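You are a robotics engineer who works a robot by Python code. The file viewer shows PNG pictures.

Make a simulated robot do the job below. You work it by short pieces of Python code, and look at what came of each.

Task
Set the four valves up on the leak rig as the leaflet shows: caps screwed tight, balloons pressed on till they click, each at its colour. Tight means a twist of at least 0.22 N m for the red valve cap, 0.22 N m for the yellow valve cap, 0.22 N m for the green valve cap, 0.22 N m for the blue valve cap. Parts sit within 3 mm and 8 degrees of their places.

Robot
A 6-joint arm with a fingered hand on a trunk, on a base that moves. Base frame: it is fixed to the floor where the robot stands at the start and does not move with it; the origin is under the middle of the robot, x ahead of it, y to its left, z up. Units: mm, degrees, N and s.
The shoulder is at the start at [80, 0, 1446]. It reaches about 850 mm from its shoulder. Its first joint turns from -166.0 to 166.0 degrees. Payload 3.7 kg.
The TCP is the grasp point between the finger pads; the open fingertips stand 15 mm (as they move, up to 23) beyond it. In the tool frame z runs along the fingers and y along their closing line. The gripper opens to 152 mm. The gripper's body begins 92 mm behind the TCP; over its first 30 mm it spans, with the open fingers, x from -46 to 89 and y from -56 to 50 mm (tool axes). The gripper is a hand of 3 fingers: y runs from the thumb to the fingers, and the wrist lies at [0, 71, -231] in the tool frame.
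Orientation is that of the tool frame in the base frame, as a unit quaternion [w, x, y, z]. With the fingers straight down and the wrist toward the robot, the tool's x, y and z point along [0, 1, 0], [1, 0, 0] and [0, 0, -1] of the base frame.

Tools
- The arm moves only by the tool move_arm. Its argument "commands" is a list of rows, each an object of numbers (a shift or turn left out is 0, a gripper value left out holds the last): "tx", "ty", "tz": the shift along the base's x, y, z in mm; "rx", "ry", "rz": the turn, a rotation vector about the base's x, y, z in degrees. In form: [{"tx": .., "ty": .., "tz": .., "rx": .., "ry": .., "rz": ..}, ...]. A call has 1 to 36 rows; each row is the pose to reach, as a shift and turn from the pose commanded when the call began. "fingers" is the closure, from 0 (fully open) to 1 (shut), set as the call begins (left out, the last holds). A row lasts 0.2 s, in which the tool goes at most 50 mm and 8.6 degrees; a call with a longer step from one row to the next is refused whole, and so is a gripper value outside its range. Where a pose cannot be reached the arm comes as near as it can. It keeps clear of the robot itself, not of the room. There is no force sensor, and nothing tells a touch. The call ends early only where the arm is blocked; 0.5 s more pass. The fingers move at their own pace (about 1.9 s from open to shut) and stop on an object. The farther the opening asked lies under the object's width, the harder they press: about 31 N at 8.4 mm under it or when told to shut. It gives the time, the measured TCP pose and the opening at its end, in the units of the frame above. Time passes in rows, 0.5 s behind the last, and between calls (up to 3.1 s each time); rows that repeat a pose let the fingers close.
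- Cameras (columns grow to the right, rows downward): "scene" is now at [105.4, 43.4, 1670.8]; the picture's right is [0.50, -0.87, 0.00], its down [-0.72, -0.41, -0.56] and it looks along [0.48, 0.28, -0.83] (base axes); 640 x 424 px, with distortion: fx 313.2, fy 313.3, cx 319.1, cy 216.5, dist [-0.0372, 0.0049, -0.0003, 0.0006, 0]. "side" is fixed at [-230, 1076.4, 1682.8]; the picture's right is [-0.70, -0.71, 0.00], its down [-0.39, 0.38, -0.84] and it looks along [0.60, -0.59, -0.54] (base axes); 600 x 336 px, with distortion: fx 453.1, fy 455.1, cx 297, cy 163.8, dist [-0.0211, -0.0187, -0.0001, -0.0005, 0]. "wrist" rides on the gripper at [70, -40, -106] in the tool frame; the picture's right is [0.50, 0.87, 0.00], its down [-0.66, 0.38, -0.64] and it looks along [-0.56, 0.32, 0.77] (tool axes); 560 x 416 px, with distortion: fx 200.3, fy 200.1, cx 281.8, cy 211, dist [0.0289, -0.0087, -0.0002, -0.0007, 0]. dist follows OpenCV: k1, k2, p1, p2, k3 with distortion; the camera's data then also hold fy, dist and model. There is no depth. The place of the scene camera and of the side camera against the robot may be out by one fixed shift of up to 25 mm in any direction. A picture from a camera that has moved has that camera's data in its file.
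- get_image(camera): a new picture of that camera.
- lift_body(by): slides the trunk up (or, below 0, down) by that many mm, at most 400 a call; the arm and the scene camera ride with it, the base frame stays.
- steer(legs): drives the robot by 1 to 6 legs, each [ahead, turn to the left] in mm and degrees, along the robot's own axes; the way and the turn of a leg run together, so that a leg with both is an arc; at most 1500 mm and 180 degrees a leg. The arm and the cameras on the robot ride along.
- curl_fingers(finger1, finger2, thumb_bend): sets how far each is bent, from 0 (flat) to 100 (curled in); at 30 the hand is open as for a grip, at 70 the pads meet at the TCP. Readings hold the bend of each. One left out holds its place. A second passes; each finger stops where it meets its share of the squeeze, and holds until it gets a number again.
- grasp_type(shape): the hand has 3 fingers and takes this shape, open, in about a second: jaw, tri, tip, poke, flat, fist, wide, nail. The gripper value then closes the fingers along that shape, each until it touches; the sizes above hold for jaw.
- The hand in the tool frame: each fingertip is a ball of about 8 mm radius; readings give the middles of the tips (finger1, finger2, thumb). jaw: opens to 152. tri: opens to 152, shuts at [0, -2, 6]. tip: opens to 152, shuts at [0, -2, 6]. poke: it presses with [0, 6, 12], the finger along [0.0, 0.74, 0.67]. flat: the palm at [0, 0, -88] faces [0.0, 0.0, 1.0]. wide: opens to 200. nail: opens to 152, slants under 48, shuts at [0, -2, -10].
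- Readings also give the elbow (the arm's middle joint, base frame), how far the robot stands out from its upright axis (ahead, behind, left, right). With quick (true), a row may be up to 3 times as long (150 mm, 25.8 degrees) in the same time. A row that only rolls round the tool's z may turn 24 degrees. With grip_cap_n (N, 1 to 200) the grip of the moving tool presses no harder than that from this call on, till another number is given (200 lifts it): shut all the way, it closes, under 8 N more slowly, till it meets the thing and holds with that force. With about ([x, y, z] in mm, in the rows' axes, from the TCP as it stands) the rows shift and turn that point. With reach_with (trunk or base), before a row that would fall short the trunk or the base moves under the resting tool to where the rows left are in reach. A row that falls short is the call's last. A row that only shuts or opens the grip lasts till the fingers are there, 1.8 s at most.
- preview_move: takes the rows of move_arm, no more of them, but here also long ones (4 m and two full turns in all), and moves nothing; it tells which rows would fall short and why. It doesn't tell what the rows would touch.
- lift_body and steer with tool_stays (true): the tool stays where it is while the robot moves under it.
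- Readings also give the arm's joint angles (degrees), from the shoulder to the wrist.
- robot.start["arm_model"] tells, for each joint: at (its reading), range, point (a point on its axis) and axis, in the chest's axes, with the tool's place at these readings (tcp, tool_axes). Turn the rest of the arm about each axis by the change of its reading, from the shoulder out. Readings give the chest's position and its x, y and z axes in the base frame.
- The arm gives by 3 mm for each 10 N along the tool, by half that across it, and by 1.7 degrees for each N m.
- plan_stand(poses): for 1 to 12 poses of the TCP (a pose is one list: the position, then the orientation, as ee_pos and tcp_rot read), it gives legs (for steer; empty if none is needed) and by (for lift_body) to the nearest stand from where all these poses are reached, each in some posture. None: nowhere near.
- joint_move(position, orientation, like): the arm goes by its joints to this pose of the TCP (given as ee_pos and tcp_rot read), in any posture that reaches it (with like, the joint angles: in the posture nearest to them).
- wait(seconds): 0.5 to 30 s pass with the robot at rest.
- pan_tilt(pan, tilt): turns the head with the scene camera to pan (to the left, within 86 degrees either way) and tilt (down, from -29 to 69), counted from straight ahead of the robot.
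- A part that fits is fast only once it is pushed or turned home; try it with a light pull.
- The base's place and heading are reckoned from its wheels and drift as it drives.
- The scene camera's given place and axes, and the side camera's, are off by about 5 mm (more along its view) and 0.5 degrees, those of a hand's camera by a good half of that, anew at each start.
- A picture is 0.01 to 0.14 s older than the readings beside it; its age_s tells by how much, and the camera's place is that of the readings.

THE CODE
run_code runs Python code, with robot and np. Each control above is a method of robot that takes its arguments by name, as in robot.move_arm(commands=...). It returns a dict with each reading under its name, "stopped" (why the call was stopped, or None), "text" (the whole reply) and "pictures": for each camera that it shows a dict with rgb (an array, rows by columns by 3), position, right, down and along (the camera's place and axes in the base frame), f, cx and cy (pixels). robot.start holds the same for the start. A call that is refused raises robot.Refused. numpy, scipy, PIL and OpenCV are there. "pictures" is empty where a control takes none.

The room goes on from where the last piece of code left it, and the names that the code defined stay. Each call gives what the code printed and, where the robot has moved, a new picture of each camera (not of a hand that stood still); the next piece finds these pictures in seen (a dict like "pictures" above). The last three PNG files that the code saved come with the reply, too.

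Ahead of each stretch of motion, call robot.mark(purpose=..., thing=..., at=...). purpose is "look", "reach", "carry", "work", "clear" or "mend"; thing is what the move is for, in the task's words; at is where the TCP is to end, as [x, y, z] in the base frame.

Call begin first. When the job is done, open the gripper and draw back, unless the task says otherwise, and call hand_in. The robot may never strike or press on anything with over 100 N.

Request:
begin()

```text
The code runs in /workdir/runs/start0.
t: 0.0
ee_pos: [528.6, -93.3, 922.0]
tcp_rot: [0.0, 0.707, 0.707, 0.0]
opening: 151.9
shape: jaw
bend: [30.0, 30.0, 30.0]
fingertips: [[73.0, 42.2, 6.3], [-73.0, 42.0, 6.6], [0.2, -84.0, 6.5]]
joint angles: [10.1, 49.6, 0.0, 26.2, -7.2, -115.2, -10.8]
elbow: [358.4, -51.7, 1252.9]
trunk travel left (down, up): [-807.0, 33.0]
robot x, y, heading: [-2.4, -1.9, 0.2]
stands out: [655.0, 268.0, 304.0, 304.0]
chest position: [1.5, -0.2, 1446.4]
chest axes: [[1.0, 0.0, 0.0], [0.0, 1.0, 0.0], [0.0, 0.0, 1.0]]
head pan, tilt: [29.9, 56.1]
at 0 s; pictures: scene, wrist, side
```

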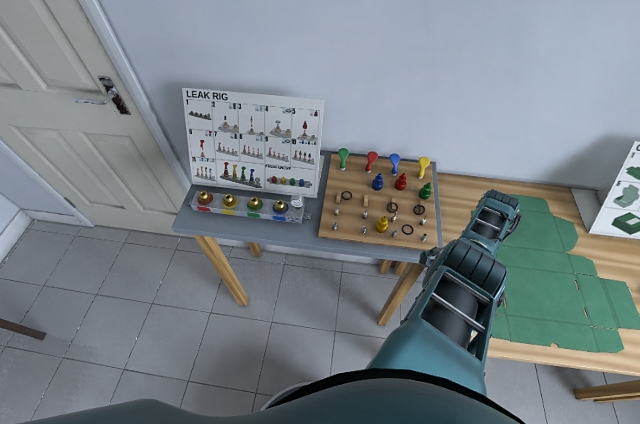

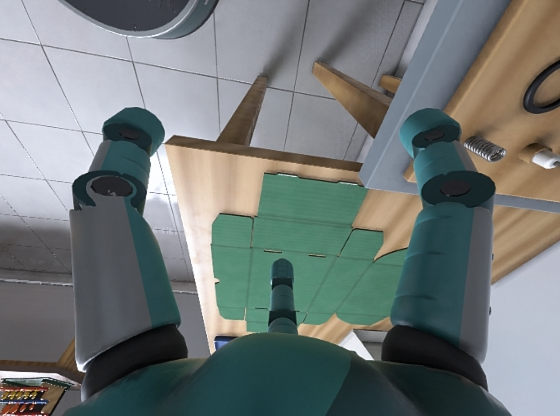

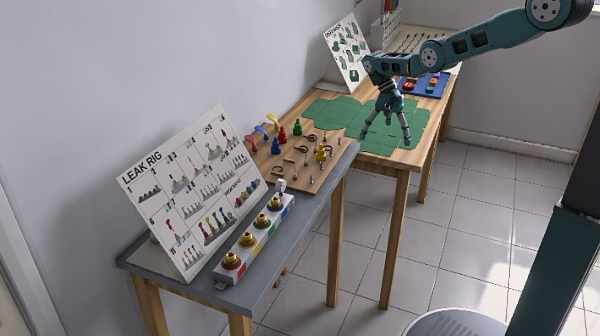

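```python
import cv2, os, json
from PIL import Image
print(robot.start.keys())
print(robot.start['arm_model'])
for k,p in robot.start['pictures'].items():
    print(k,{a:(b if a!='rgb' else b.shape) for a,b in p.items()})
def crop(p,box,s,name):
    im=Image.fromarray(p['rgb'] if isinstance(p,dict) else p).crop(box)
    im=im.resize((int(im.width*s),int(im.height*s)),Image.BICUBIC); im.save(name)
P=robot.start['pictures']
crop(P['scene'],(170,80,330,230),7,'a.png')
crop(P['side'],(105,90,305,300),5,'b.png')
crop(P['scene'],(305,140,455,260),7,'c.png')
print(os.getcwd(), os.listdir('.'))
```

```text
dict_keys(['stopped', 'text', 't', 'ee_pos', 'tcp_rot', 'opening', 'shape', 'bend', 'fingertips', 'joint angles', 'elbow', 'trunk travel left (down, up)', 'robot x, y, heading', 'stands out', 'chest position', 'chest axes', 'head pan, tilt', 'pictures', 'arm_model'])
{'at': [10.11, 49.56, 0.0, 26.22, -7.17, -115.17, -10.84], 'range': [[-164.0, 164.0], [-66.0, 124.0], [0.0, 0.0], [2.0, 147.0], [-164.0, 164.0], [-115.0, 55.0], [-172.0, 172.0]], 'point': [[79.9, 0.0, 98.3], [79.9, 0.0, 0.1], [156.7, -13.6, -66.4], [358.1, -49.6, -194.6], [429.5, -62.3, -249.2], [599.3, -92.6, -292.9], [554.3, -92.6, -346.5]], 'axis': [[0.0, 0.0, -1.0], [-0.1756, -0.9845, 0.0], [0.0, 0.0, 0.0], [-0.1756, -0.9845, 0.0], [0.9543, -0.1702, -0.2456], [-0.1441, -0.9821, 0.121], [-0.6427, -0.0001, -0.7661]], 'slides': [False, False, False, False, False, False, False], 'tcp': [528.6, -92.6, -523.5], 'tool_axes': [[-0.0001, 1.0, -0.0001], [1.0, 0.0001, 0.0001], [0.0001, -0.0001, -1.0]]}
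scene {'position': array([ 105.4,   43.4, 1670.8]), 'right': array([ 0.4989, -0.8667,  0.    ]), 'down': array([-0.719 , -0.4138, -0.5584]), 'along': array([ 0.4839,  0.2786, -0.8296]), 'f': 313.2, 'cx': 319.1, 'cy': 216.5, 'fy': 313.3, 'dist': array([-0.0372,  0.0049, -0.0003,  0.0006,  0.    ]), 'model': 'radial', 'age_s': 0.047, 'rgb': (424, 640, 3)}
wrist {'position': array([ 488.1,  -22.9, 1028.8]), 'right': array([8.66e-01, 5.00e-01, 2.00e-04]), 'down': array([ 0.3824, -0.6626,  0.644 ]), 'along': array([ 0.3221, -0.5577, -0.765 ]), 'f': 200.3, 'cx': 281.8, 'cy': 211.0, 'fy': 200.1, 'dist': array([ 0.0289, -0.0087, -0.0002, -0.0007,  0.    ]), 'model': 'radial', 'age_s': 0.025, 'rgb': (416, 560, 3)}
side {'position': array([-230. , 1076.4, 1682.8]), 'right': array([-0.6997, -0.7144,  0.    ]), 'down': array([-0.3893,  0.3813, -0.8385]), 'along': array([ 0.599 , -0.5867, -0.5449]), 'f': 453.1, 'cx': 297.0, 'cy': 163.8, 'fy': 455.1, 'dist': array([-0.0211, -0.0187, -0.0001, -0.0005,  0.    ]), 'model': 'radial', 'age_s': 0.115, 'rgb': (336, 600, 3)}
/workdir/runs/start0 ['now.json', '.link', '.new', 'a.png', '.mark', 'c.png', '.shown', 'printed.txt', 'pics', 'b.png']
at 0 s; pictures: a.png, b.png, c.png
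```

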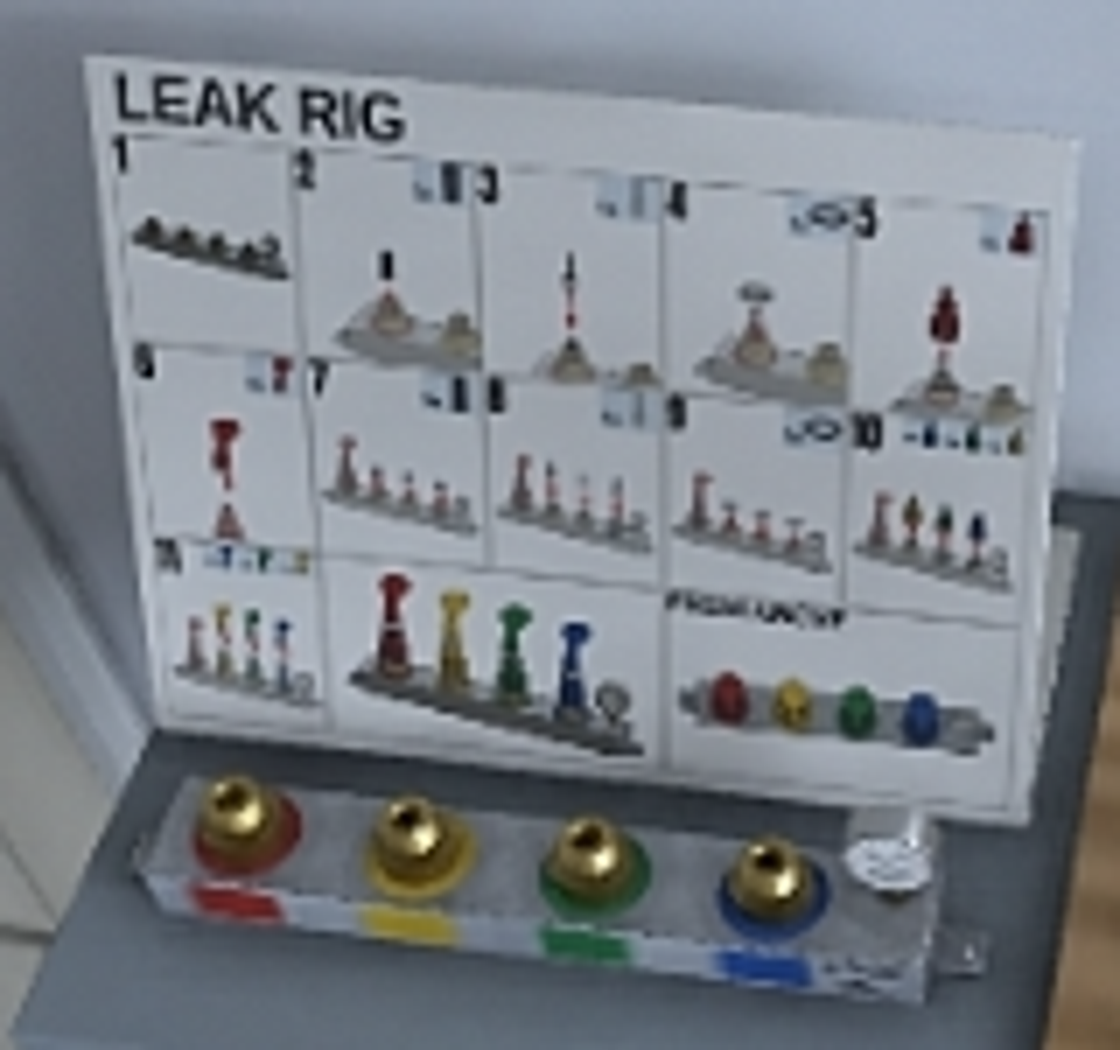

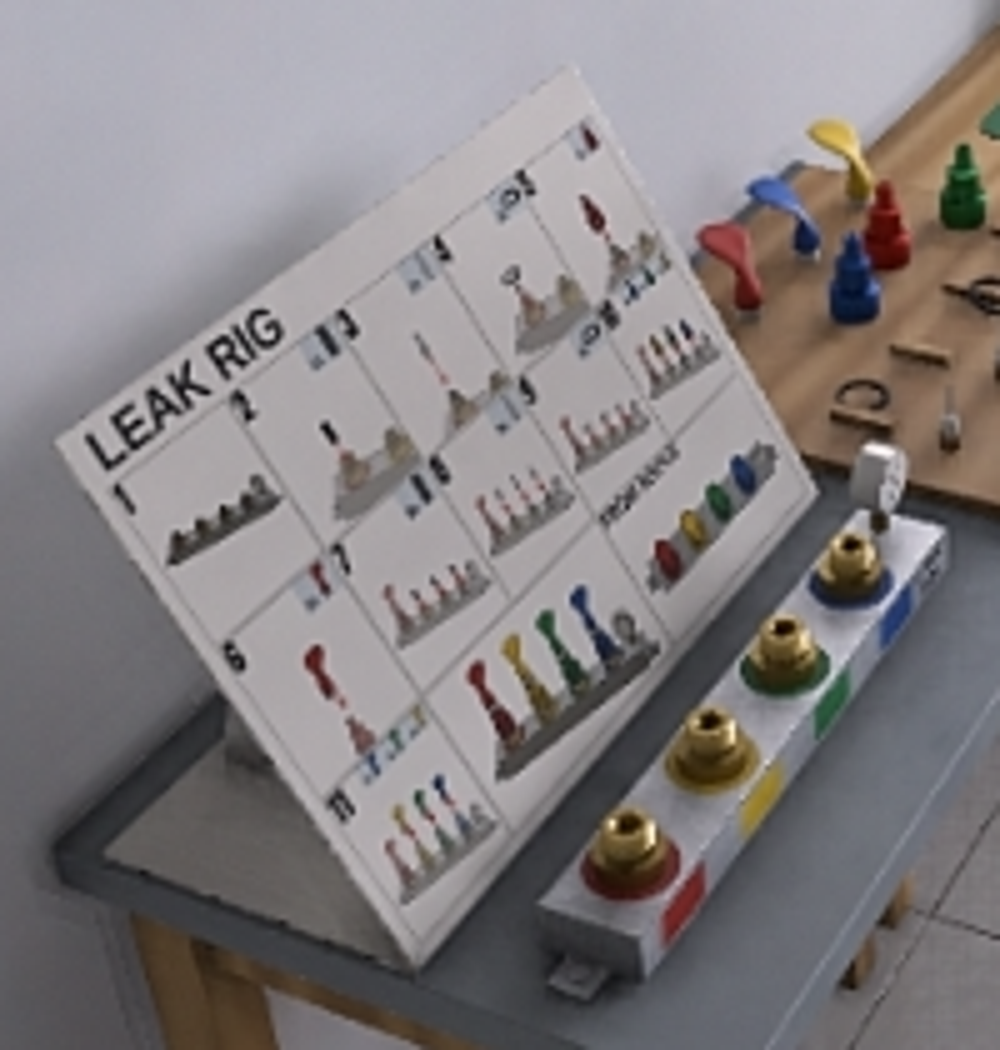

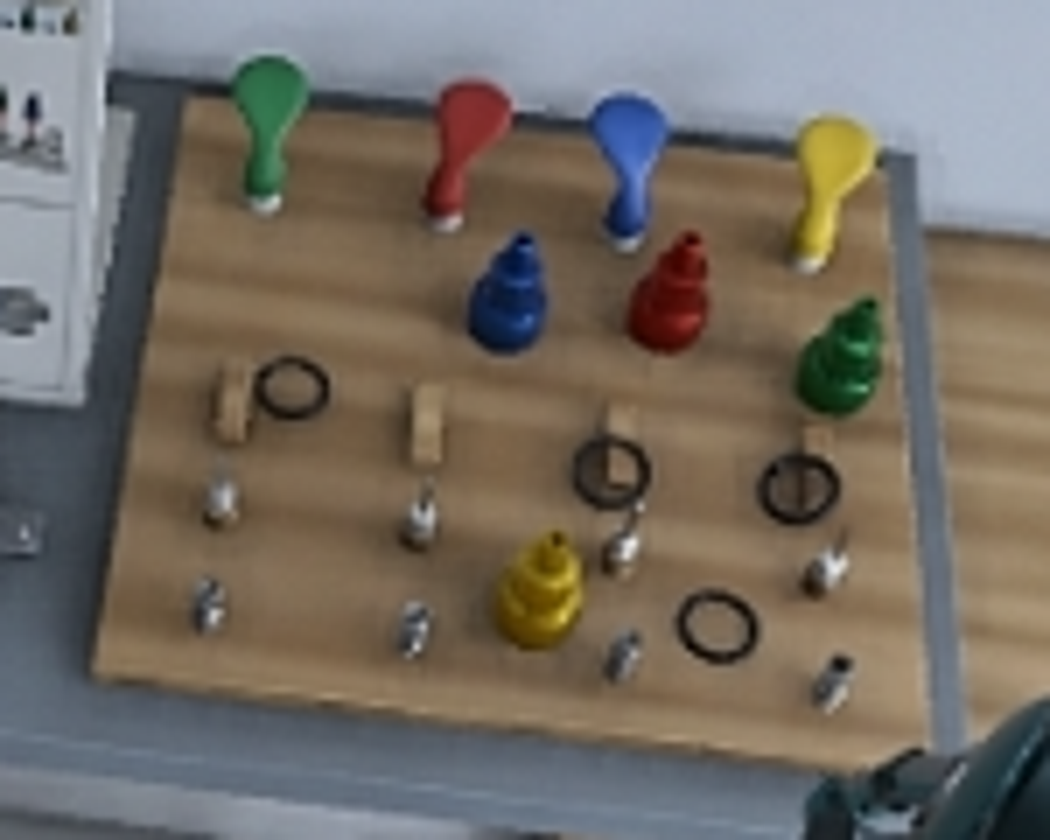

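```python
from scipy.spatial.transform import Rotation as Rot
from scipy.optimize import least_squares
np.set_printoptions(precision=2,suppress=True,linewidth=160)
def Kof(p): return np.array([[p['f'],0,p['cx']],[0,p.get('fy',p['f']),p['cy']],[0,0,1.]])
def Rof(p):
    R=np.array([p['right'],p['down'],p['along']],float)
    u,s,vt=np.linalg.svd(R); return u@vt
def ray(p,uv):
    x=cv2.undistortPoints(np.array([[uv]],float),Kof(p),np.array(p['dist'],float),None,None)[0,0] if False else undist(p,uv)
    d=Rof(p).T@np.array([x[0],x[1],1.]); return np.array(p['position'],float),d/np.linalg.norm(d)
def distort(p,x,y):
    k1,k2,p1,p2,k3=p['dist']; r2=x*x+y*y; f=1+k1*r2+k2*r2*r2+k3*r2**3
    return x*f+2*p1*x*y+p2*(r2+2*x*x), y*f+p1*(r2+2*y*y)+2*p2*x*y
def undist(p,uv):
    xd=(uv[0]-p['cx'])/p['f']; yd=(uv[1]-p['cy'])/p['fy']; x,y=xd,yd
    for i in range(30):
        a,b=distort(p,x,y); x+=xd-a; y+=yd-b
    return x,y
def proj(p,X):
    X=np.array(X,float); c=(X-np.array(p['position']))@Rof(p).T
    a,b=distort(p,c[...,0]/c[...,2],c[...,1]/c[...,2])
    return np.stack([a*p['f']+p['cx'],b*p['fy']+p['cy']],-1)
def onz(p,uv,z):
    o,d=ray(p,uv); return o+d*(z-o[2])/d[2]
def tri(*obs):
    A=np.zeros((3,3));b=np.zeros(3);rs=[]
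    for p,uv in obs:
        o,d=ray(p,uv);M=np.eye(3)-np.outer(d,d);A+=M;b+=M@o;rs.append((o,M))
    X=np.linalg.solve(A,b); return X,[round(float(np.linalg.norm(M@(X-o))),2) for o,M in rs]
def c2p(box,s,xy): return (box[0]+(xy[0]+.5)/s-.5, box[1]+(xy[1]+.5)/s-.5)
S0,D0,W0=P['scene'],P['side'],P['wrist']
A=lambda x,y:c2p((170,80),7,(x,y)); B=lambda x,y:c2p((105,90),5,(x,y)); C=lambda x,y:c2p((305,140),7,(x,y))
for n,a,b in [('red port',A(231,794),B(627,822)),('yel',A(408,815),B(712,718)),('grn',A(587,834),B(784,626)),('blue',A(768,855),B(853,541)),
 ('leaf TL',A(84,57),B(55,440)),('leaf TR',A(1082,140),B(571,66)),('leaf BR',A(1027,823),B(818,492)),('leaf BL',A(160,730),B(417,968)),
 ('bluecap top',C(524,240),B(853,236)),('redcap top',C(691,240),B(884,185)),('greencap top',C(868,305),B(963,148)),('redball foot',C(446,224),B(747,316)),('blueball foot',C(626,243),B(808,255))]:
    print(n,*tri((S0,a),(D0,b)))
crop(D0,(235,105,365,205),8,'a.png')
crop(W0,(400,0,560,220),5,'b.png')
```

```text
red port [437.81 644.14 924.23] [0.72, 0.72]
yel [466.99 569.27 924.12] [1.11, 1.11]
grn [497.39 496.26 923.31] [1.38, 1.38]
blue [525.81 422.04 924.34] [1.7, 1.7]
leaf TL [ 610.8   797.78 1131.68] [1.11, 1.11]
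leaf TR [ 771.16  410.8  1125.16] [2.75, 2.75]
leaf BR [631.55 357.06 869.43] [1.61, 1.61]
leaf BL [474.9  743.48 871.38] [0.27, 0.27]
bluecap top [764.64 206.41 934.77] [2.48, 2.48]
redcap top [803.51 142.01 933.67] [2.18, 2.18]
greencap top [808.48  60.66 931.45] [2.67, 2.67]
redball foot [815.46 258.61 870.62] [0.49, 0.49]
blueball foot [845.35 177.21 873.3 ] [0.66, 0.66]
at 0 s; pictures: a.png, b.png
```

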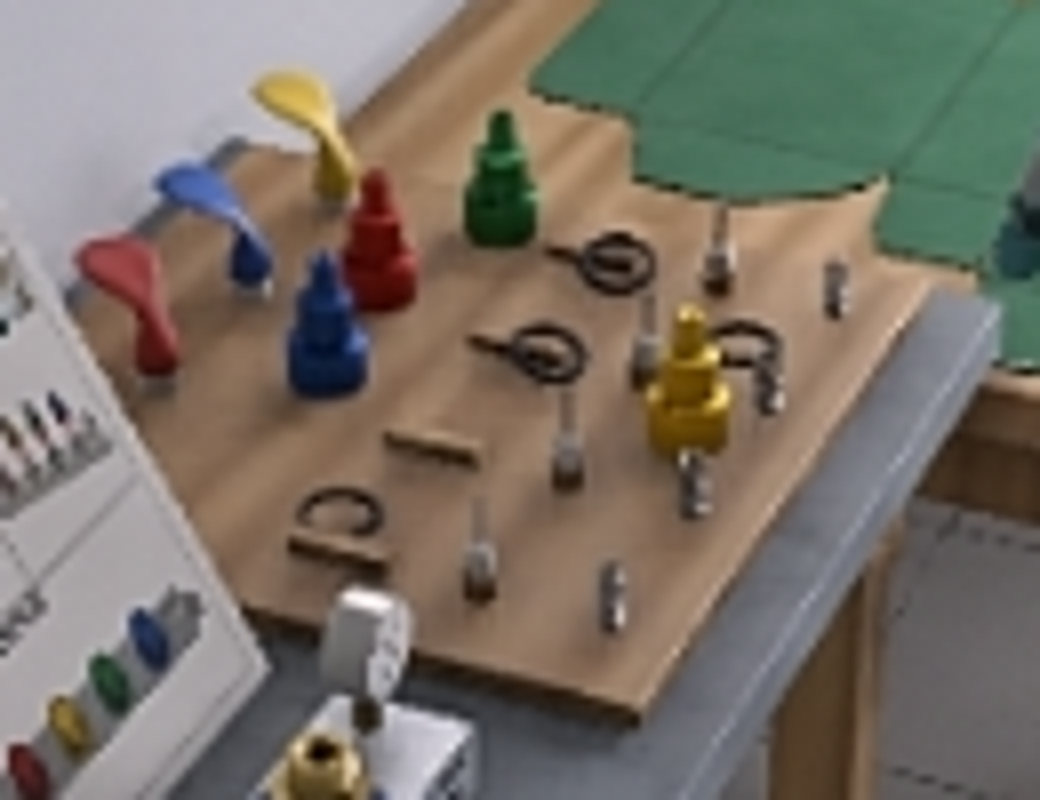

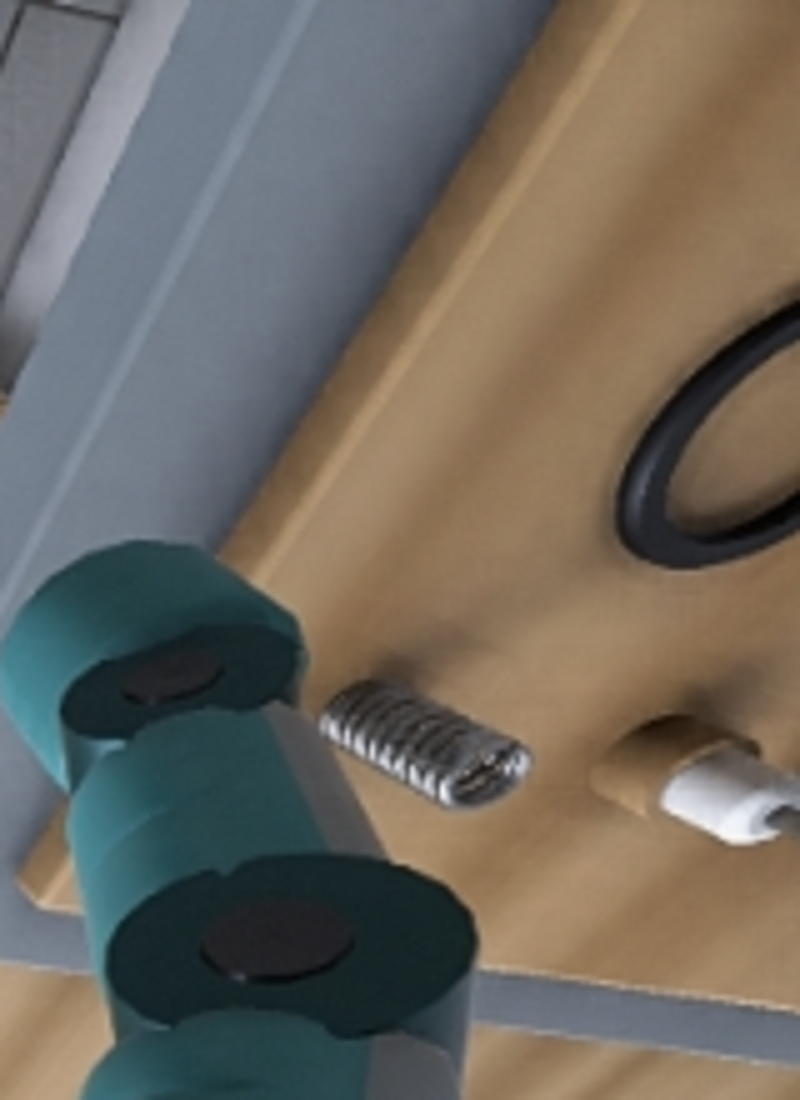

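```python
AM=robot.start['arm_model']
J0=np.array(AM['at']);JR=np.array(AM['range']);JP=np.array(AM['point']);JA=np.array(AM['axis'])
T0=np.array(AM['tcp']);R0=np.array(AM['tool_axes']).T
IDX=[0,1,3,4,5,6]
def rv(a,deg):
    a=a/np.linalg.norm(a);t=np.radians(deg);K=np.array([[0,-a[2],a[1]],[a[2],0,-a[0]],[-a[1],a[0],0]])
    return np.eye(3)+np.sin(t)*K+(1-np.cos(t))*K@K
def fk(q,full=False):
    R=np.eye(3);t=np.zeros(3);ax=[];pt=[]
    for i in IDX:
        ax.append(R@JA[i]);pt.append(R@JP[i]+t)
        Ri=rv(JA[i],q[i]-J0[i]);t=t+R@(JP[i]-Ri@JP[i]);R=R@Ri
    if full: return R@T0+t,R@R0,np.array(ax),np.array(pt)
    return R@T0+t,R@R0
def ik(p,R,q0,n=60,clip=True):
    q=np.array(q0,float).copy()
    for it in range(n):
        x,Rm,ax,pt=fk(q,True)
        e=np.r_[p-x,200*Rot.from_matrix(R@Rm.T).as_rotvec()]
        if np.linalg.norm(e)<0.05:break
        J=np.vstack([np.cross(ax,x-pt).T,200*ax.T])
        dq=np.degrees(J.T@np.linalg.solve(J@J.T+25*np.eye(6),e))
        m=np.abs(dq).max()
        if m>20:dq*=20/m
        q[IDX]+=dq
        if clip:q=np.clip(q,JR[:,0],JR[:,1])
    return q,np.linalg.norm(e)
RD=np.array([[0,1,0],[1,0,0],[0,0,-1.]]).T
def Rz(d): return rv(np.array([0,0,1.]),d)
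def Ryaw(d): return Rz(d)@RD
th=np.degrees(np.arctan2(525.81-437.81,644.14-422.04));print(th)
def nu(X): return Rz(-th)@np.array(X,float)
for n,xy in [('board FL',(92,675)),('board FR',(935,775)),('board BL',(188,98)),('board BR',(885,168)),('sp1',(208,625)),('sp2',(412,650)),('sp3',(620,675)),('sp4',(828,705)),('pin1',(218,520)),('pin2',(417,542)),('pin3',(617,568)),('pin4',(820,590)),('ring1',(292,387)),('ring2',(611,471)),('ring3',(798,487)),('ring4',(718,626)),('capY',(535,615)),('capB',(506,320)),('capR',(665,320)),('capG',(835,383)),('bG',(265,206)),('bR',(446,224)),('bB',(626,243)),('bY',(810,266))]:
    X=onz(S0,C(*xy),872);print(n,X,nu(X))
for n,uv in [('table FL',(171,230)),('table FR',(440,262)),('table BR',(436,162))]:
    X=onz(S0,uv,862);print(n,X,nu(X))
for n,uv in [('leg foot L',(245,305)),('leg foot R',(381,324)),('t2 foot',(580,395))]:
    X=onz(S0,uv,0);print(n,X,nu(X))
print(nu([437.81,644.14,924]),nu([525.81,422.04,924]),nu([528.6,-93.3,922]))
```

```text
21.614358247306207
board FL [509.22 280.6  872.  ] [576.77  73.29 872.  ]
board FR [640.7 -44.  872. ] [ 579.44 -276.92  872.  ]
board BL [827.25 408.32 872.  ] [919.48  74.89 872.  ]
board BR [958.9   84.34 872.  ] [ 922.54 -274.81  872.  ]
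sp1 [555.4  249.98 872.  ] [608.43  27.82 872.  ]
sp2 [587.65 168.89 872.  ] [608.54 -59.45 872.  ]
sp3 [620.32  87.3  872.  ] [ 608.86 -147.33  872.  ]
sp4 [650.32   5.71 872.  ] [ 606.7  -234.24  872.  ]
pin1 [605.52 272.04 872.  ] [663.15  29.86 872.  ]
pin2 [638.79 190.77 872.  ] [664.15 -57.95 872.  ]
pin3 [669.98 109.21 872.  ] [ 663.1  -145.26  872.  ]
pin4 [703.44  28.14 872.  ] [ 664.34 -232.96  872.  ]
ring1 [688.   277.62 872.  ] [741.89   4.67 872.  ]
ring2 [717.15 131.59 872.  ] [ 715.19 -141.83  872.  ]
ring3 [750.91  55.33 872.  ] [ 718.5  -225.16  872.  ]
ring4 [663.97  60.07 872.  ] [ 639.41 -188.73  872.  ]
capY [629.88 130.55 872.  ] [ 633.68 -110.65  872.  ]
capB [774.  208.4 872. ] [796.34 -91.37 872.  ]
capR [811.65 143.25 872.  ] [ 807.35 -165.8   872.  ]
capG [815.89  60.68 872.  ] [ 780.87 -244.13  872.  ]
bG [781.24 340.23 872.  ] [851.63  28.53 872.  ]
bR [814.87 258.43 872.  ] [852.77 -59.9  872.  ]
bB [847.43 177.65 872.  ] [ 853.28 -147.    872.  ]
bY [878.34  95.06 872.  ] [ 851.6  -235.17  872.  ]
table FL [308.61 681.98 862.  ] [538.12 520.35 862.  ]
table FR [613.57 -61.63 862.  ] [ 547.72 -283.31  862.  ]
table BR [985.96  71.83 862.  ] [ 943.09 -296.41  862.  ]
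leg foot L [377.54 664.37   0.  ] [595.72 478.59   0.  ]
leg foot R [652.7  -16.16  -0.  ] [ 600.85 -255.45   -0.  ]
t2 foot [ 810.92 -983.56   -0.  ] [  391.6  -1213.11    -0.  ]
[644.3  437.58 924.  ] [644.3  198.68 924.  ] [ 457.06 -281.45  922.  ]
at 0 s; pictures: none, as the robot has not moved
```

```python
print('wood corner',*tri((W0,(166,142)),(D0,(422,168)))); print(nu(tri((W0,(166,142)),(D0,(422,168)))[0]))
print('wood leg foot',nu(onz(D0,(384,308),0)),nu(onz(W0,(263,78),0)),'grey leg',nu(onz(D0,(331,306),0)),nu(onz(W0,(318,66),0)))
def NU(n,u,z): return Rz(th)@np.array([n,u,z],float)
def seedq(pc,psi):
    a=np.degrees(np.arctan2(pc[1],pc[0]-80)); d=(psi-a+180)%360-180
    return np.array([-a,30,0,60,-40*np.sign(d),-80,d*0.9])
pts={'red':(644,438,945),'blue':(644,198,945),'redB':(644,438,1010),'sp1':(608,28,885),'sp4':(608,-234,885),'capG':(781,-244,895),'bY':(852,-235,895),'bG':(852,28,895)}
def yawranges(bn,bu,h,cz):
    b=NU(bn,bu,cz)
    for k,v in pts.items():
        pc=Rz(-h)@(NU(*v)-b); s=''
        for psi in range(0,360,10):
            ok=False
            for sg in (1,-1):
                q0=seedq(pc,psi+th-h); q0[4]*=sg; q0[6]*=sg
                q,e=ik(pc,Ryaw(psi+th-h),q0,40)
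                if e<0.5 and q[3]>12: ok=True;break
            s+='#' if ok else '.'
            if psi%90==80:s+='|'
        print('%5s'%k,s)
for st in [(290,80,37,1446),(290,80,37,1380),(250,60,35,1400)]:
    print(st);yawranges(*st)
```

```text
wood corner [ 414.82 -171.39  796.56] [2.81, 2.81]
[ 322.52 -312.15  796.56]
wood leg foot [ 378.08 -337.31    0.  ] [ 384.14 -333.82    0.  ] grey leg [ 604.89 -249.71   -0.  ] [ 605.85 -259.69    0.  ]
(290, 80, 37, 1446)
  red .........|....#####|#####.###|########.|
 blue .........|...######|##.######|##.......|
 redB .........|......###|#####.###|######...|
  sp1 .......##|#######.#|#########|.........|
  sp4 #########|####.####|########.|.........|
 capG ........#|#####.###|###......|.........|
   bY .........|.........|.........|.........|
   bG .......##|########.|#########|#........|
(290, 80, 37, 1380)
  red .........|......###|#####.###|######...|
 blue .........|....#####|##.######|.........|
 redB .........|.......##|#####..##|####.....|
  sp1 ........#|#######.#|#######..|.........|
  sp4 ...######|###..####|#####....|.........|
 capG .....####|#####.###|######...|.........|
   bY .........|.####..##|##.......|.........|
   bG ...######|########.|#########|######...|
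(250, 60, 35, 1400)
  red .........|....#####|#####.###|#######..|
 blue .........|....#####|##.######|##.......|
 redB .........|......###|#####.###|#####....|
  sp1 ........#|########.|#########|.........|
  sp4 ...######|####.####|#######..|.........|
 capG .......##|#####..##|####.....|.........|
   bY .........|.....#.#.|.........|.........|
   bG ........#|########.|.########|#........|
at 0 s; pictures: none, as the robot has not moved
```

```python
def sweep(pc,start,sg,R=None):
    # follow yaw from the dead zone outwards
    a=np.degrees(np.arctan2(pc[1],pc[0]-80));best=None
    for s5 in (1,-1):
      for s7 in (1,-1):
        q,e=ik(pc,Ryaw(a+sg*start),np.array([-a,30,0,60,40*s5,-60,120*s7]),80)
        if e<0.5: best=q
    if best is None: return None
    lo=hi=start;q=best.copy()
    for d in range(start,181,2):
        q2,e=ik(pc,Ryaw(a+sg*d),q,30)
        if e>0.5 or q2[3]<8:break
        q=q2;hi=d
    q=best.copy()
    for d in range(start,-181,-2):
        q2,e=ik(pc,Ryaw(a+sg*d),q,30)
        if e>0.5 or q2[3]<8:break
        q=q2;lo=d
    return lo,hi,best.round()
for dz in (545,500,450):
    for r in (250,300,350,400,450,500):
        print(dz,r,sweep(np.array([80+r,0,-dz]),140,1))
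```

```text
545 250 (84, 174, array([ -13.,  -16.,    0.,  119.,  -32.,  -78., -127.]))
545 300 (80, 174, array([ -10.,   -8.,    0.,  112.,  -30.,  -78., -130.]))
545 350 (74, 174, array([  -9.,    0.,    0.,  103.,  -30.,  -76., -131.]))
545 400 (64, 174, array([  -7.,    9.,    0.,   93.,  -29.,  -74., -131.]))
545 450 (8, 174, array([  -7.,   17.,    0.,   81.,  -30.,  -71., -130.]))
545 500 (78, 174, array([  -6.,   27.,    0.,   65.,  -31.,  -65., -128.]))
500 250 (96, 174, array([ -13.,  -15.,    0.,  128.,  -31.,  -87., -132.]))
500 300 (92, 172, array([ -10.,   -6.,    0.,  120.,  -30.,  -86., -135.]))
500 350 (86, 172, array([  -9.,    2.,    0.,  112.,  -29.,  -85., -136.]))
500 400 (80, 172, array([  -7.,   10.,    0.,  101.,  -29.,  -83., -136.]))
500 450 (66, 172, array([  -7.,   18.,    0.,   89.,  -28.,  -79., -135.]))
500 500 (54, 172, array([  -6.,   27.,    0.,   75.,  -29.,  -74., -133.]))
450 250 (110, 172, array([ -13.,  -11.,    0.,  137.,  -31.,  -97., -139.]))
450 300 (106, 172, array([ -10.,   -3.,    0.,  129.,  -30.,  -96., -141.]))
450 350 (100, 172, array([  -9.,    5.,    0.,  119.,  -29.,  -95., -141.]))
450 400 (94, 172, array([  -7.,   12.,    0.,  109.,  -28.,  -92., -141.]))
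450 450 (84, 172, array([  -7.,   20.,    0.,   97.,  -28.,  -88., -140.]))
450 500 (64, 172, array([  -6.,   28.,    0.,   84.,  -28.,  -82., -138.]))
at 0 s; pictures: none, as the robot has not moved
```

```python
import inspect
print([m for m in dir(robot) if not m.startswith('_')])
for m in ('move_arm','preview_move','steer','mark','grasp_type'):
    try: print(m,inspect.signature(getattr(robot,m)),getattr(robot,m).__doc__)
    except Exception as e: print(m,e)
def q2R(q): return Rot.from_quat([q[1],q[2],q[3],q[0]]).as_matrix()
def R2q(R):
    x=Rot.from_matrix(R).as_quat(); return [x[3],x[0],x[1],x[2]]
def yawof(R): return np.degrees(np.arctan2(R[1,1]-R[0,0],R[0,1]+R[1,0]))
class St: pass
st=St(); st.p=np.array([528.6,-92.8,922.3]); st.R=RD.copy(); st.last=robot.start; st.log=[]
def mkrows(wps,v=40,w=7.5,ease=True,blend=0):
    # wps: list of (pos,R). piecewise path, sampled with limited step; corners rounded by smoothing
    P=[st.p]+[np.array(a,float) for a,b in wps];Rs=[st.R]+[b for a,b in wps]
    v=np.broadcast_to(v,len(wps)).astype(float)
    dur=[max(np.linalg.norm(P[i+1]-P[i])/v[i],np.degrees(Rot.from_matrix(Rs[i+1]@Rs[i].T).magnitude())/w,1e-6) for i in range(len(wps))]
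    T=np.r_[0,np.cumsum(dur)];tot=T[-1]
    if ease and tot>1.5:
        n=int(np.ceil(tot+1.0)); wt=np.ones(n); wt[0]=0.55; wt[-1]=0.45
    else:
        n=max(1,int(np.ceil(tot))); wt=np.ones(n)
    ts=np.cumsum(wt)/wt.sum()*tot
    out=[]
    for t in ts:
        i=min(np.searchsorted(T,t-1e-9)-1,len(wps)-1);i=max(i,0);f=min(1,(t-T[i])/dur[i])
        p=P[i]+f*(P[i+1]-P[i]);R=Rot.from_rotvec(f*Rot.from_matrix(Rs[i+1]@Rs[i].T).as_rotvec()).as_matrix()@Rs[i]
        out.append((p,R))
    return out
def torows(poses):
    rows=[]
    for p,R in poses:
        d=p-st.p;r=np.degrees(Rot.from_matrix(R@st.R.T).as_rotvec())
        rows.append(dict(tx=float(d[0]),ty=float(d[1]),tz=float(d[2]),rx=float(r[0]),ry=float(r[1]),rz=float(r[2])))
    return rows
bn,bu=272,62
b=NU(bn,bu,0); hd=np.degrees(np.arctan2(b[1],b[0])); print(b,hd,np.linalg.norm(b))
tgt=Rz(-hd)@(NU(608,28,1000)-b); psi=th+125-hd; print(tgt,psi)
poses=mkrows([([520,-92,975],Ryaw(0)),([490,-95,1000],Ryaw(55)),(tgt,Ryaw(psi))])
print(len(poses));print(robot.preview_move(commands=torows(poses))['text'])
```

```text
['Refused', 'start']
move_arm (**given) None
preview_move (**given) None
steer (**given) None
mark (**given) None
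grasp_type (**given) None
[230.04 157.83   0.  ] 34.45503725939899 278.97670153616775
[ 320.04 -107.82 1000.  ] 112.15932098790721
18
would fall short: row 1, 2, 3, 4, 5, 6, 7, 8, 9, 10, 11, 12, 13, 14, 15, 16, 17, 18 (row 1: joint 5 at its end (1 is at the shoulder); short by 20.0 mm and 0.0 degrees; another posture of the arm reaches the last pose; with reach_with the robot looks for a place from which the rows are in reach)
fingertips at the last pose, as now bent (base frame): [[237.0, -96.0, 995.0], [372.0, -41.0, 995.0], [352.0, -185.0, 995.0]]
at 0 s; pictures: scene, wrist, side
```

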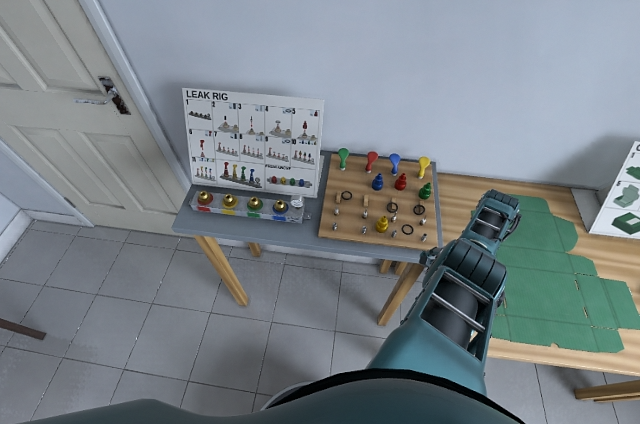

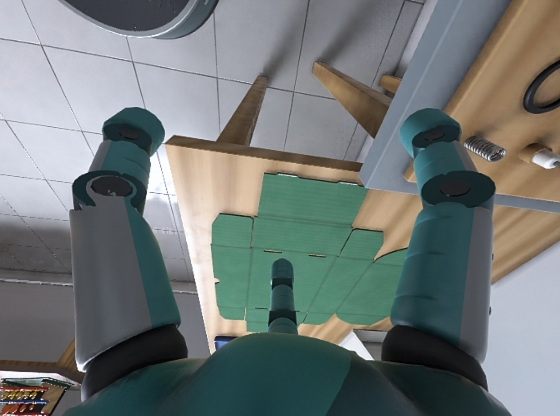

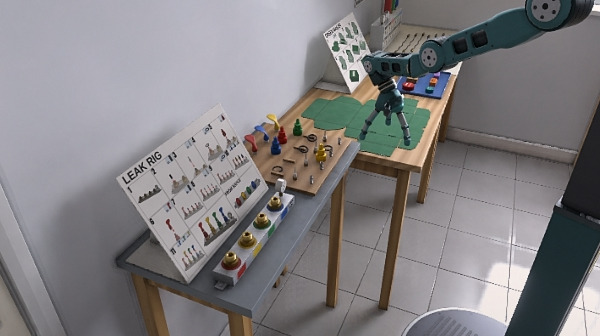

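```python
def chest(r=None):
    r=r or st.last
    return np.array(r['chest position'],float),np.array(r['chest axes'],float).T
def simpath(poses,q=None,dz=0,verbose=True,hd=None):
    cp,cR=chest(); h=st.last['robot x, y, heading'][2] if hd is None else hd; cR=Rz(h); cp=cp+[0,0,dz]
    q=np.array(st.last['joint angles'] if q is None else q,float);bad=[];Q=[]
    for i,(p,R) in enumerate(poses):
        q,e=ik(cR.T@(p-cp),cR.T@R,q,40);Q.append(q)
        if e>0.5: bad.append((i,round(e,1)))
    Q=np.array(Q)
    if verbose: print('bad',bad,'min',Q.min(0).round(),'max',Q.max(0).round(),'end',Q[-1].round())
    return bad,Q
tgt=Rz(-hd)@(NU(608,28,985)-b); psi=th+130-hd
wp=[([528,-93,922],Ryaw(25)),([490,-95,925],Ryaw(65)),(tgt-[0,0,33],Ryaw(psi))]
poses=mkrows(wp)
bad,Q=simpath(poses);print(Q.round())
print(robot.preview_move(commands=torows(poses))['text'])
```

```text
bad [(0, np.float64(6.2)), (1, np.float64(7.7)), (2, np.float64(7.2)), (3, np.float64(6.1)), (4, np.float64(10.3)), (5, np.float64(8.0)), (6, np.float64(1.2))] min [   4.  -13.    0.   29.  -42. -115. -135.] max [ 13.  48.   0. 127. -10. -87. -15.] end [  13.  -13.    0.  127.  -30.  -87. -135.]
[[  10.   48.    0.   29.  -10. -115.  -15.]
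 [   9.   47.    0.   32.  -14. -115.  -22.]
 [   8.   45.    0.   36.  -19. -115.  -29.]
 [   7.   43.    0.   40.  -23. -115.  -37.]
 [   6.   39.    0.   48.  -27. -115.  -46.]
 [   6.   35.    0.   55.  -31. -115.  -54.]
 [   5.   32.    0.   61.  -35. -115.  -62.]
 [   5.   29.    0.   67.  -37. -113.  -70.]
 [   4.   26.    0.   72.  -39. -111.  -77.]
 [   4.   21.    0.   81.  -41. -109.  -85.]
 [   5.   15.    0.   90.  -42. -107.  -94.]
 [   5.   10.    0.   99.  -42. -104. -102.]
 [   6.    5.    0.  106.  -41. -101. -109.]
 [   7.   -0.    0.  113.  -39.  -98. -116.]
 [   9.   -5.    0.  119.  -36.  -94. -124.]
 [  11.  -11.    0.  125.  -32.  -89. -132.]
 [  13.  -13.    0.  127.  -30.  -87. -135.]]
would fall short: row 5, 6, 7 (row 5: joint 5 at its end (1 is at the shoulder); short by 8.0 mm and 7.0 degrees; another posture of the arm reaches the last pose; with reach_with the robot looks for a place from which the rows are in reach)
fingertips at the last pose, as now bent (base frame): [[236.0, -104.0, 947.0], [366.0, -37.0, 947.0], [358.0, -182.0, 947.0]]
at 0 s; pictures: scene, wrist, side
```

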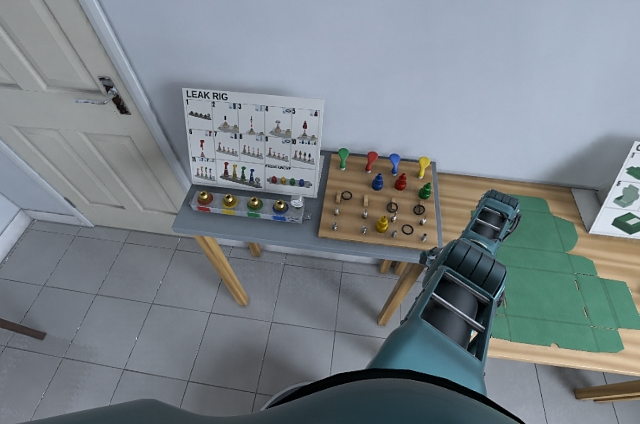

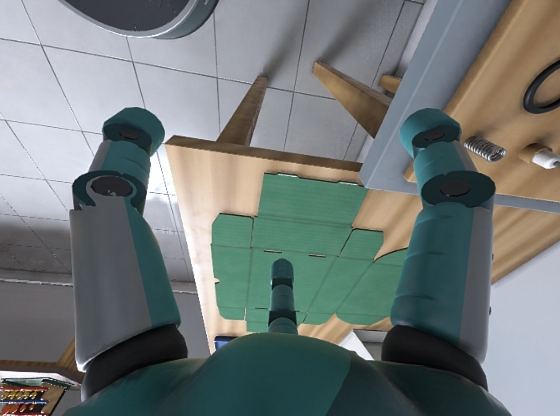

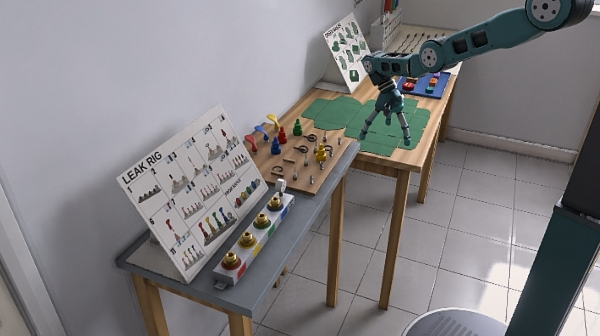

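```python
def info(r):
    print('t',r['t'],'stopped',r['stopped'],'ee',r['ee_pos'],'cmd',st.p.round(1),'yaw %.1f'%(yawof(q2R(r['tcp_rot']))-th),'open',r['opening'],'bend',r['bend'],'q',r['joint angles'],'chest',r['chest position'])
def run(poses,**kw):
    r=robot.move_arm(commands=torows(poses),**kw)
    st.last=r; st.log.append(r)
    if r['stopped'] or 'short' in r['text']:
        print('!!',r['text'])
    st.p,st.R=np.array(poses[-1][0],float),poses[-1][1]
    info(r); return r
def go(wps,v=40,w=7.5,ease=True,hold=0,check=True,**kw):
    poses=mkrows(wps,v,w,ease); poses+= [poses[-1]]*hold
    if check:
        bad,Q=simpath(poses,verbose=False)
        if bad: raise RuntimeError(f'unreachable {bad} {Q[bad[0][0]].round()}')
    return run(poses,**kw)
robot.mark(purpose='reach',thing='spring for the red valve',at=[555,250,985])
r=robot.lift_body(by=30); st.last=r; st.p=st.p+[0,0,30]; info(r)
cp,_=chest()
q0=np.array(r['joint angles']); q0[5]=max(q0[5],-114.9)
q1,e=ik(tgt-cp,Ryaw(psi),Q[-1]);print(q1,e)
N=20; s=np.linspace(0,1,N+1)[1:]; s=0.7*s+0.3*(3*s**2-2*s**3)
poses=[]
x0=fk(q0)[0]+cp-st.p
for f in s:
    x,R=fk(q0+f*(q1-q0));poses.append((x+cp-x0*(1-f),R))
print(np.array([p for p,R in poses]).round(), [round(np.degrees(Rot.from_matrix(poses[i+1][1]@poses[i][1].T).magnitude()),1) for i in range(N-1)])
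poses[-1]=(tgt,Ryaw(psi))
pv=robot.preview_move(commands=torows(poses));print(pv['text'])
```

```text
t 1.1 stopped None ee [529.0, -93.3, 952.8] cmd [528.6 -92.8 952.3] yaw -21.6 open 151.9 bend [30.0, 30.0, 30.0] q [10.2, 49.5, 0.0, 26.2, -7.2, -115.1, -10.9] chest [-0.5, -0.4, 1476.3]
[  12.06  -12.3     0.    127.64  -29.89  -87.74 -135.51] 0.040593282248347004
[[ 532.  -90.  945.]
 [ 535.  -87.  938.]
 [ 536.  -84.  931.]
 [ 535.  -80.  925.]
 [ 533.  -77.  921.]
 [ 528.  -73.  917.]
 [ 521.  -70.  914.]
 [ 512.  -68.  913.]
 [ 500.  -66.  913.]
 [ 487.  -65.  914.]
 [ 471.  -66.  916.]
 [ 455.  -67.  920.]
 [ 437.  -69.  924.]
 [ 419.  -73.  930.]
 [ 401.  -78.  937.]
 [ 383.  -83.  946.]
 [ 365.  -89.  955.]
 [ 349.  -95.  965.]
 [ 334. -102.  975.]
 [ 320. -108.  985.]] [np.float64(5.3), np.float64(5.7), np.float64(6.1), np.float64(6.5), np.float64(6.7), np.float64(6.9), np.float64(7.1), np.float64(7.2), np.float64(7.2), np.float64(7.2), np.float64(7.1), np.float64(7.0), np.float64(6.8), np.float64(6.6), np.float64(6.3), np.float64(5.9), np.float64(5.5), np.float64(5.1), np.float64(4.6)]
every row is in reach
fingertips at the last pose, as now bent (base frame): [[236.0, -104.0, 980.0], [366.0, -37.0, 980.0], [358.0, -182.0, 980.0]]
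at 1 s; pictures: scene, wrist, side
```

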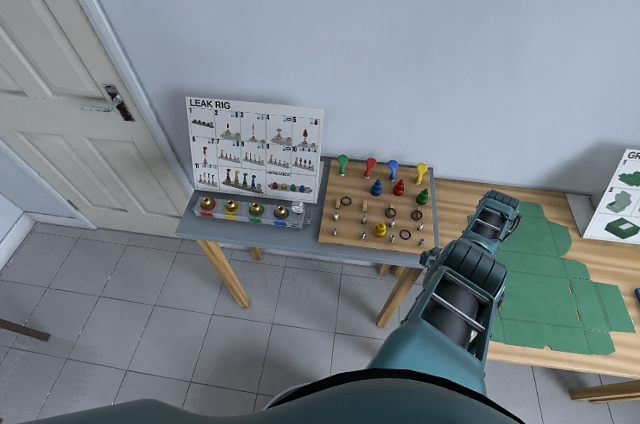

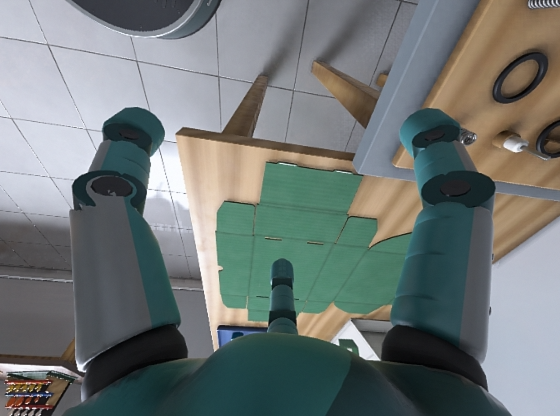

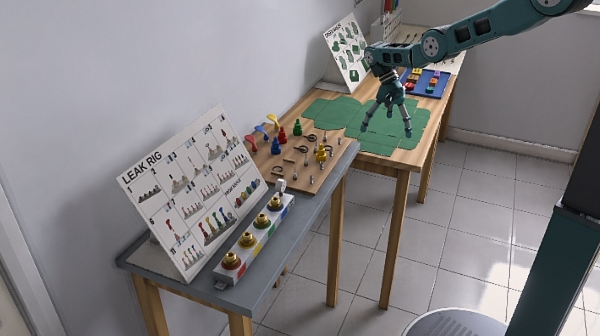

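```python
S1,W1,D1=seen['scene'],seen['wrist'],seen['side']
r=run(poses,fingers=0.78); print(r['text'])
r=robot.steer(legs=[[0,float(hd)],[float(np.linalg.norm(b)),0]]); st.last=r; print(r['text'])
```

```text
t 5.5 stopped None ee [320.0, -108.9, 985.5] cmd [ 320.  -107.8  985. ] yaw 95.5 open 34.0 bend [61.0, 61.0, 61.0] q [12.2, -12.2, 0.0, 127.8, -29.8, -88.0, -135.7] chest [1.0, -0.1, 1476.7]
t: 5.5
ee_pos: [320.0, -108.9, 985.5]
tcp_rot: [0.0, -0.234, 0.972, 0.0]
opening: 34.0
shape: jaw
bend: [61.0, 61.0, 61.0]
fingertips: [[21.7, 12.6, 5.5], [-22.1, 12.4, 6.1], [0.6, -24.4, 5.7]]
joint angles: [12.2, -12.2, 0.0, 127.8, -29.8, -88.0, -135.7]
elbow: [41.3, 8.0, 1134.3]
joints allow a turn about the tool's z of: [40.0, -30.0]
trunk travel left (down, up): [-837.0, 3.0]
robot x, y, heading: [-2.4, -1.9, 0.2]
stands out: [371.0, 268.0, 304.0, 304.0]
chest position: [1.0, -0.1, 1476.7]
chest axes: [[1.0, 0.0, 0.0003], [0.0, 1.0, -0.0001], [-0.0003, 0.0001, 1.0]]
head pan, tilt: [29.9, 56.1]
t: 9.6
ee_pos: [554.0, 246.9, 984.1]
tcp_rot: [-0.001, -0.512, 0.859, 0.0]
opening: 34.0
shape: jaw
bend: [61.0, 61.0, 61.0]
fingertips: [[21.7, 12.6, 5.5], [-22.1, 12.4, 6.1], [0.6, -24.4, 5.7]]
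joint angles: [12.1, -12.3, 0.0, 127.8, -29.8, -88.0, -135.7]
elbow: [256.8, 187.4, 1137.0]
trunk travel left (down, up): [-837.0, 3.0]
robot x, y, heading: [223.9, 151.9, 34.1]
stands out: [373.0, 268.0, 304.0, 304.0]
chest position: [229.8, 155.7, 1476.1]
chest axes: [[0.8258, 0.564, -0.0012], [-0.564, 0.8258, 0.0], [0.001, 0.0007, 1.0]]
head pan, tilt: [29.9, 56.1]
at 10 s; pictures: scene, wrist, side
```

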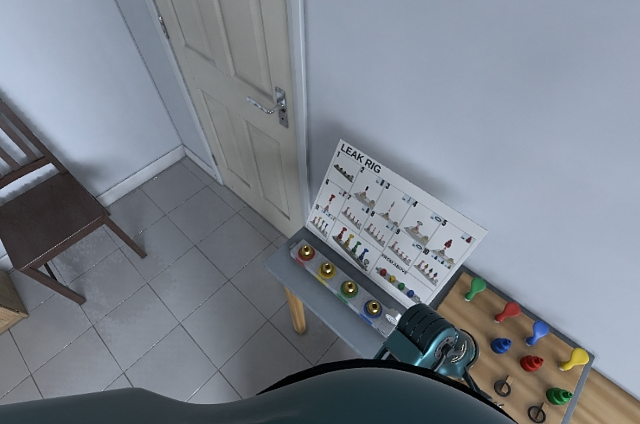

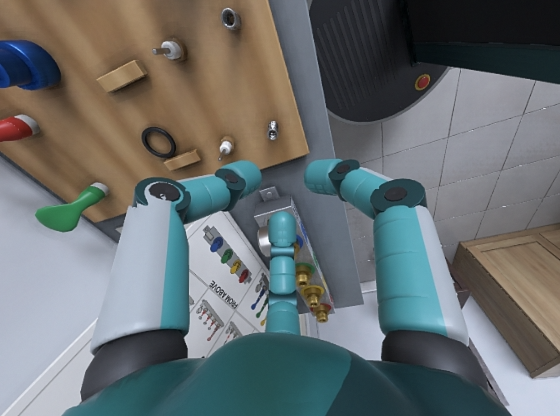

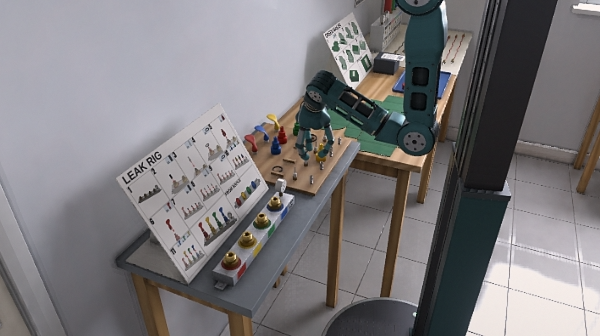

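```python
S2,W2,D2=seen['scene'],seen['wrist'],seen['side']
for k in ('position','right','down','along'): print(k,W2[k],S2[k])
def rectify(p,O,ex,ey,w,h,s):
    xs,ys=np.meshgrid(np.arange(0,w,1/s),np.arange(0,h,1/s))
    X=np.array(O)+xs[...,None]*np.array(ex)+ys[...,None]*np.array(ey)
    uv=proj(p,X).astype(np.float32)
    return cv2.remap(p['rgb'],uv[...,0],uv[...,1],cv2.INTER_LANCZOS4)
TL=np.array([610.8,797.78,1131.68]);TR=np.array([771.16,410.8,1128]);BL=np.array([474.9,743.48,871.38])
ex=(TR-TL)/np.linalg.norm(TR-TL);ey=(BL-TL)/np.linalg.norm(BL-TL)
print(np.linalg.norm(TR-TL),np.linalg.norm(BL-TL))
Image.fromarray(rectify(S2,TL-10*ex-10*ey,ex,ey,440,320,3)).save('a.png')
crop(W2,(100,0,380,330),4,'b.png')
```

```text
position [ 555.2  166.7 1091.1] [ 291.9  250.6 1700.7]
right [-1.   -0.03  0.  ] [ 0.9  -0.43 -0.  ]
down [-0.02  0.76  0.64] [-0.36 -0.75 -0.56]
along [-0.02  0.64 -0.76] [ 0.24  0.5  -0.83]
418.9061856788462 298.61913870346626
at 10 s; pictures: a.png, b.png
```

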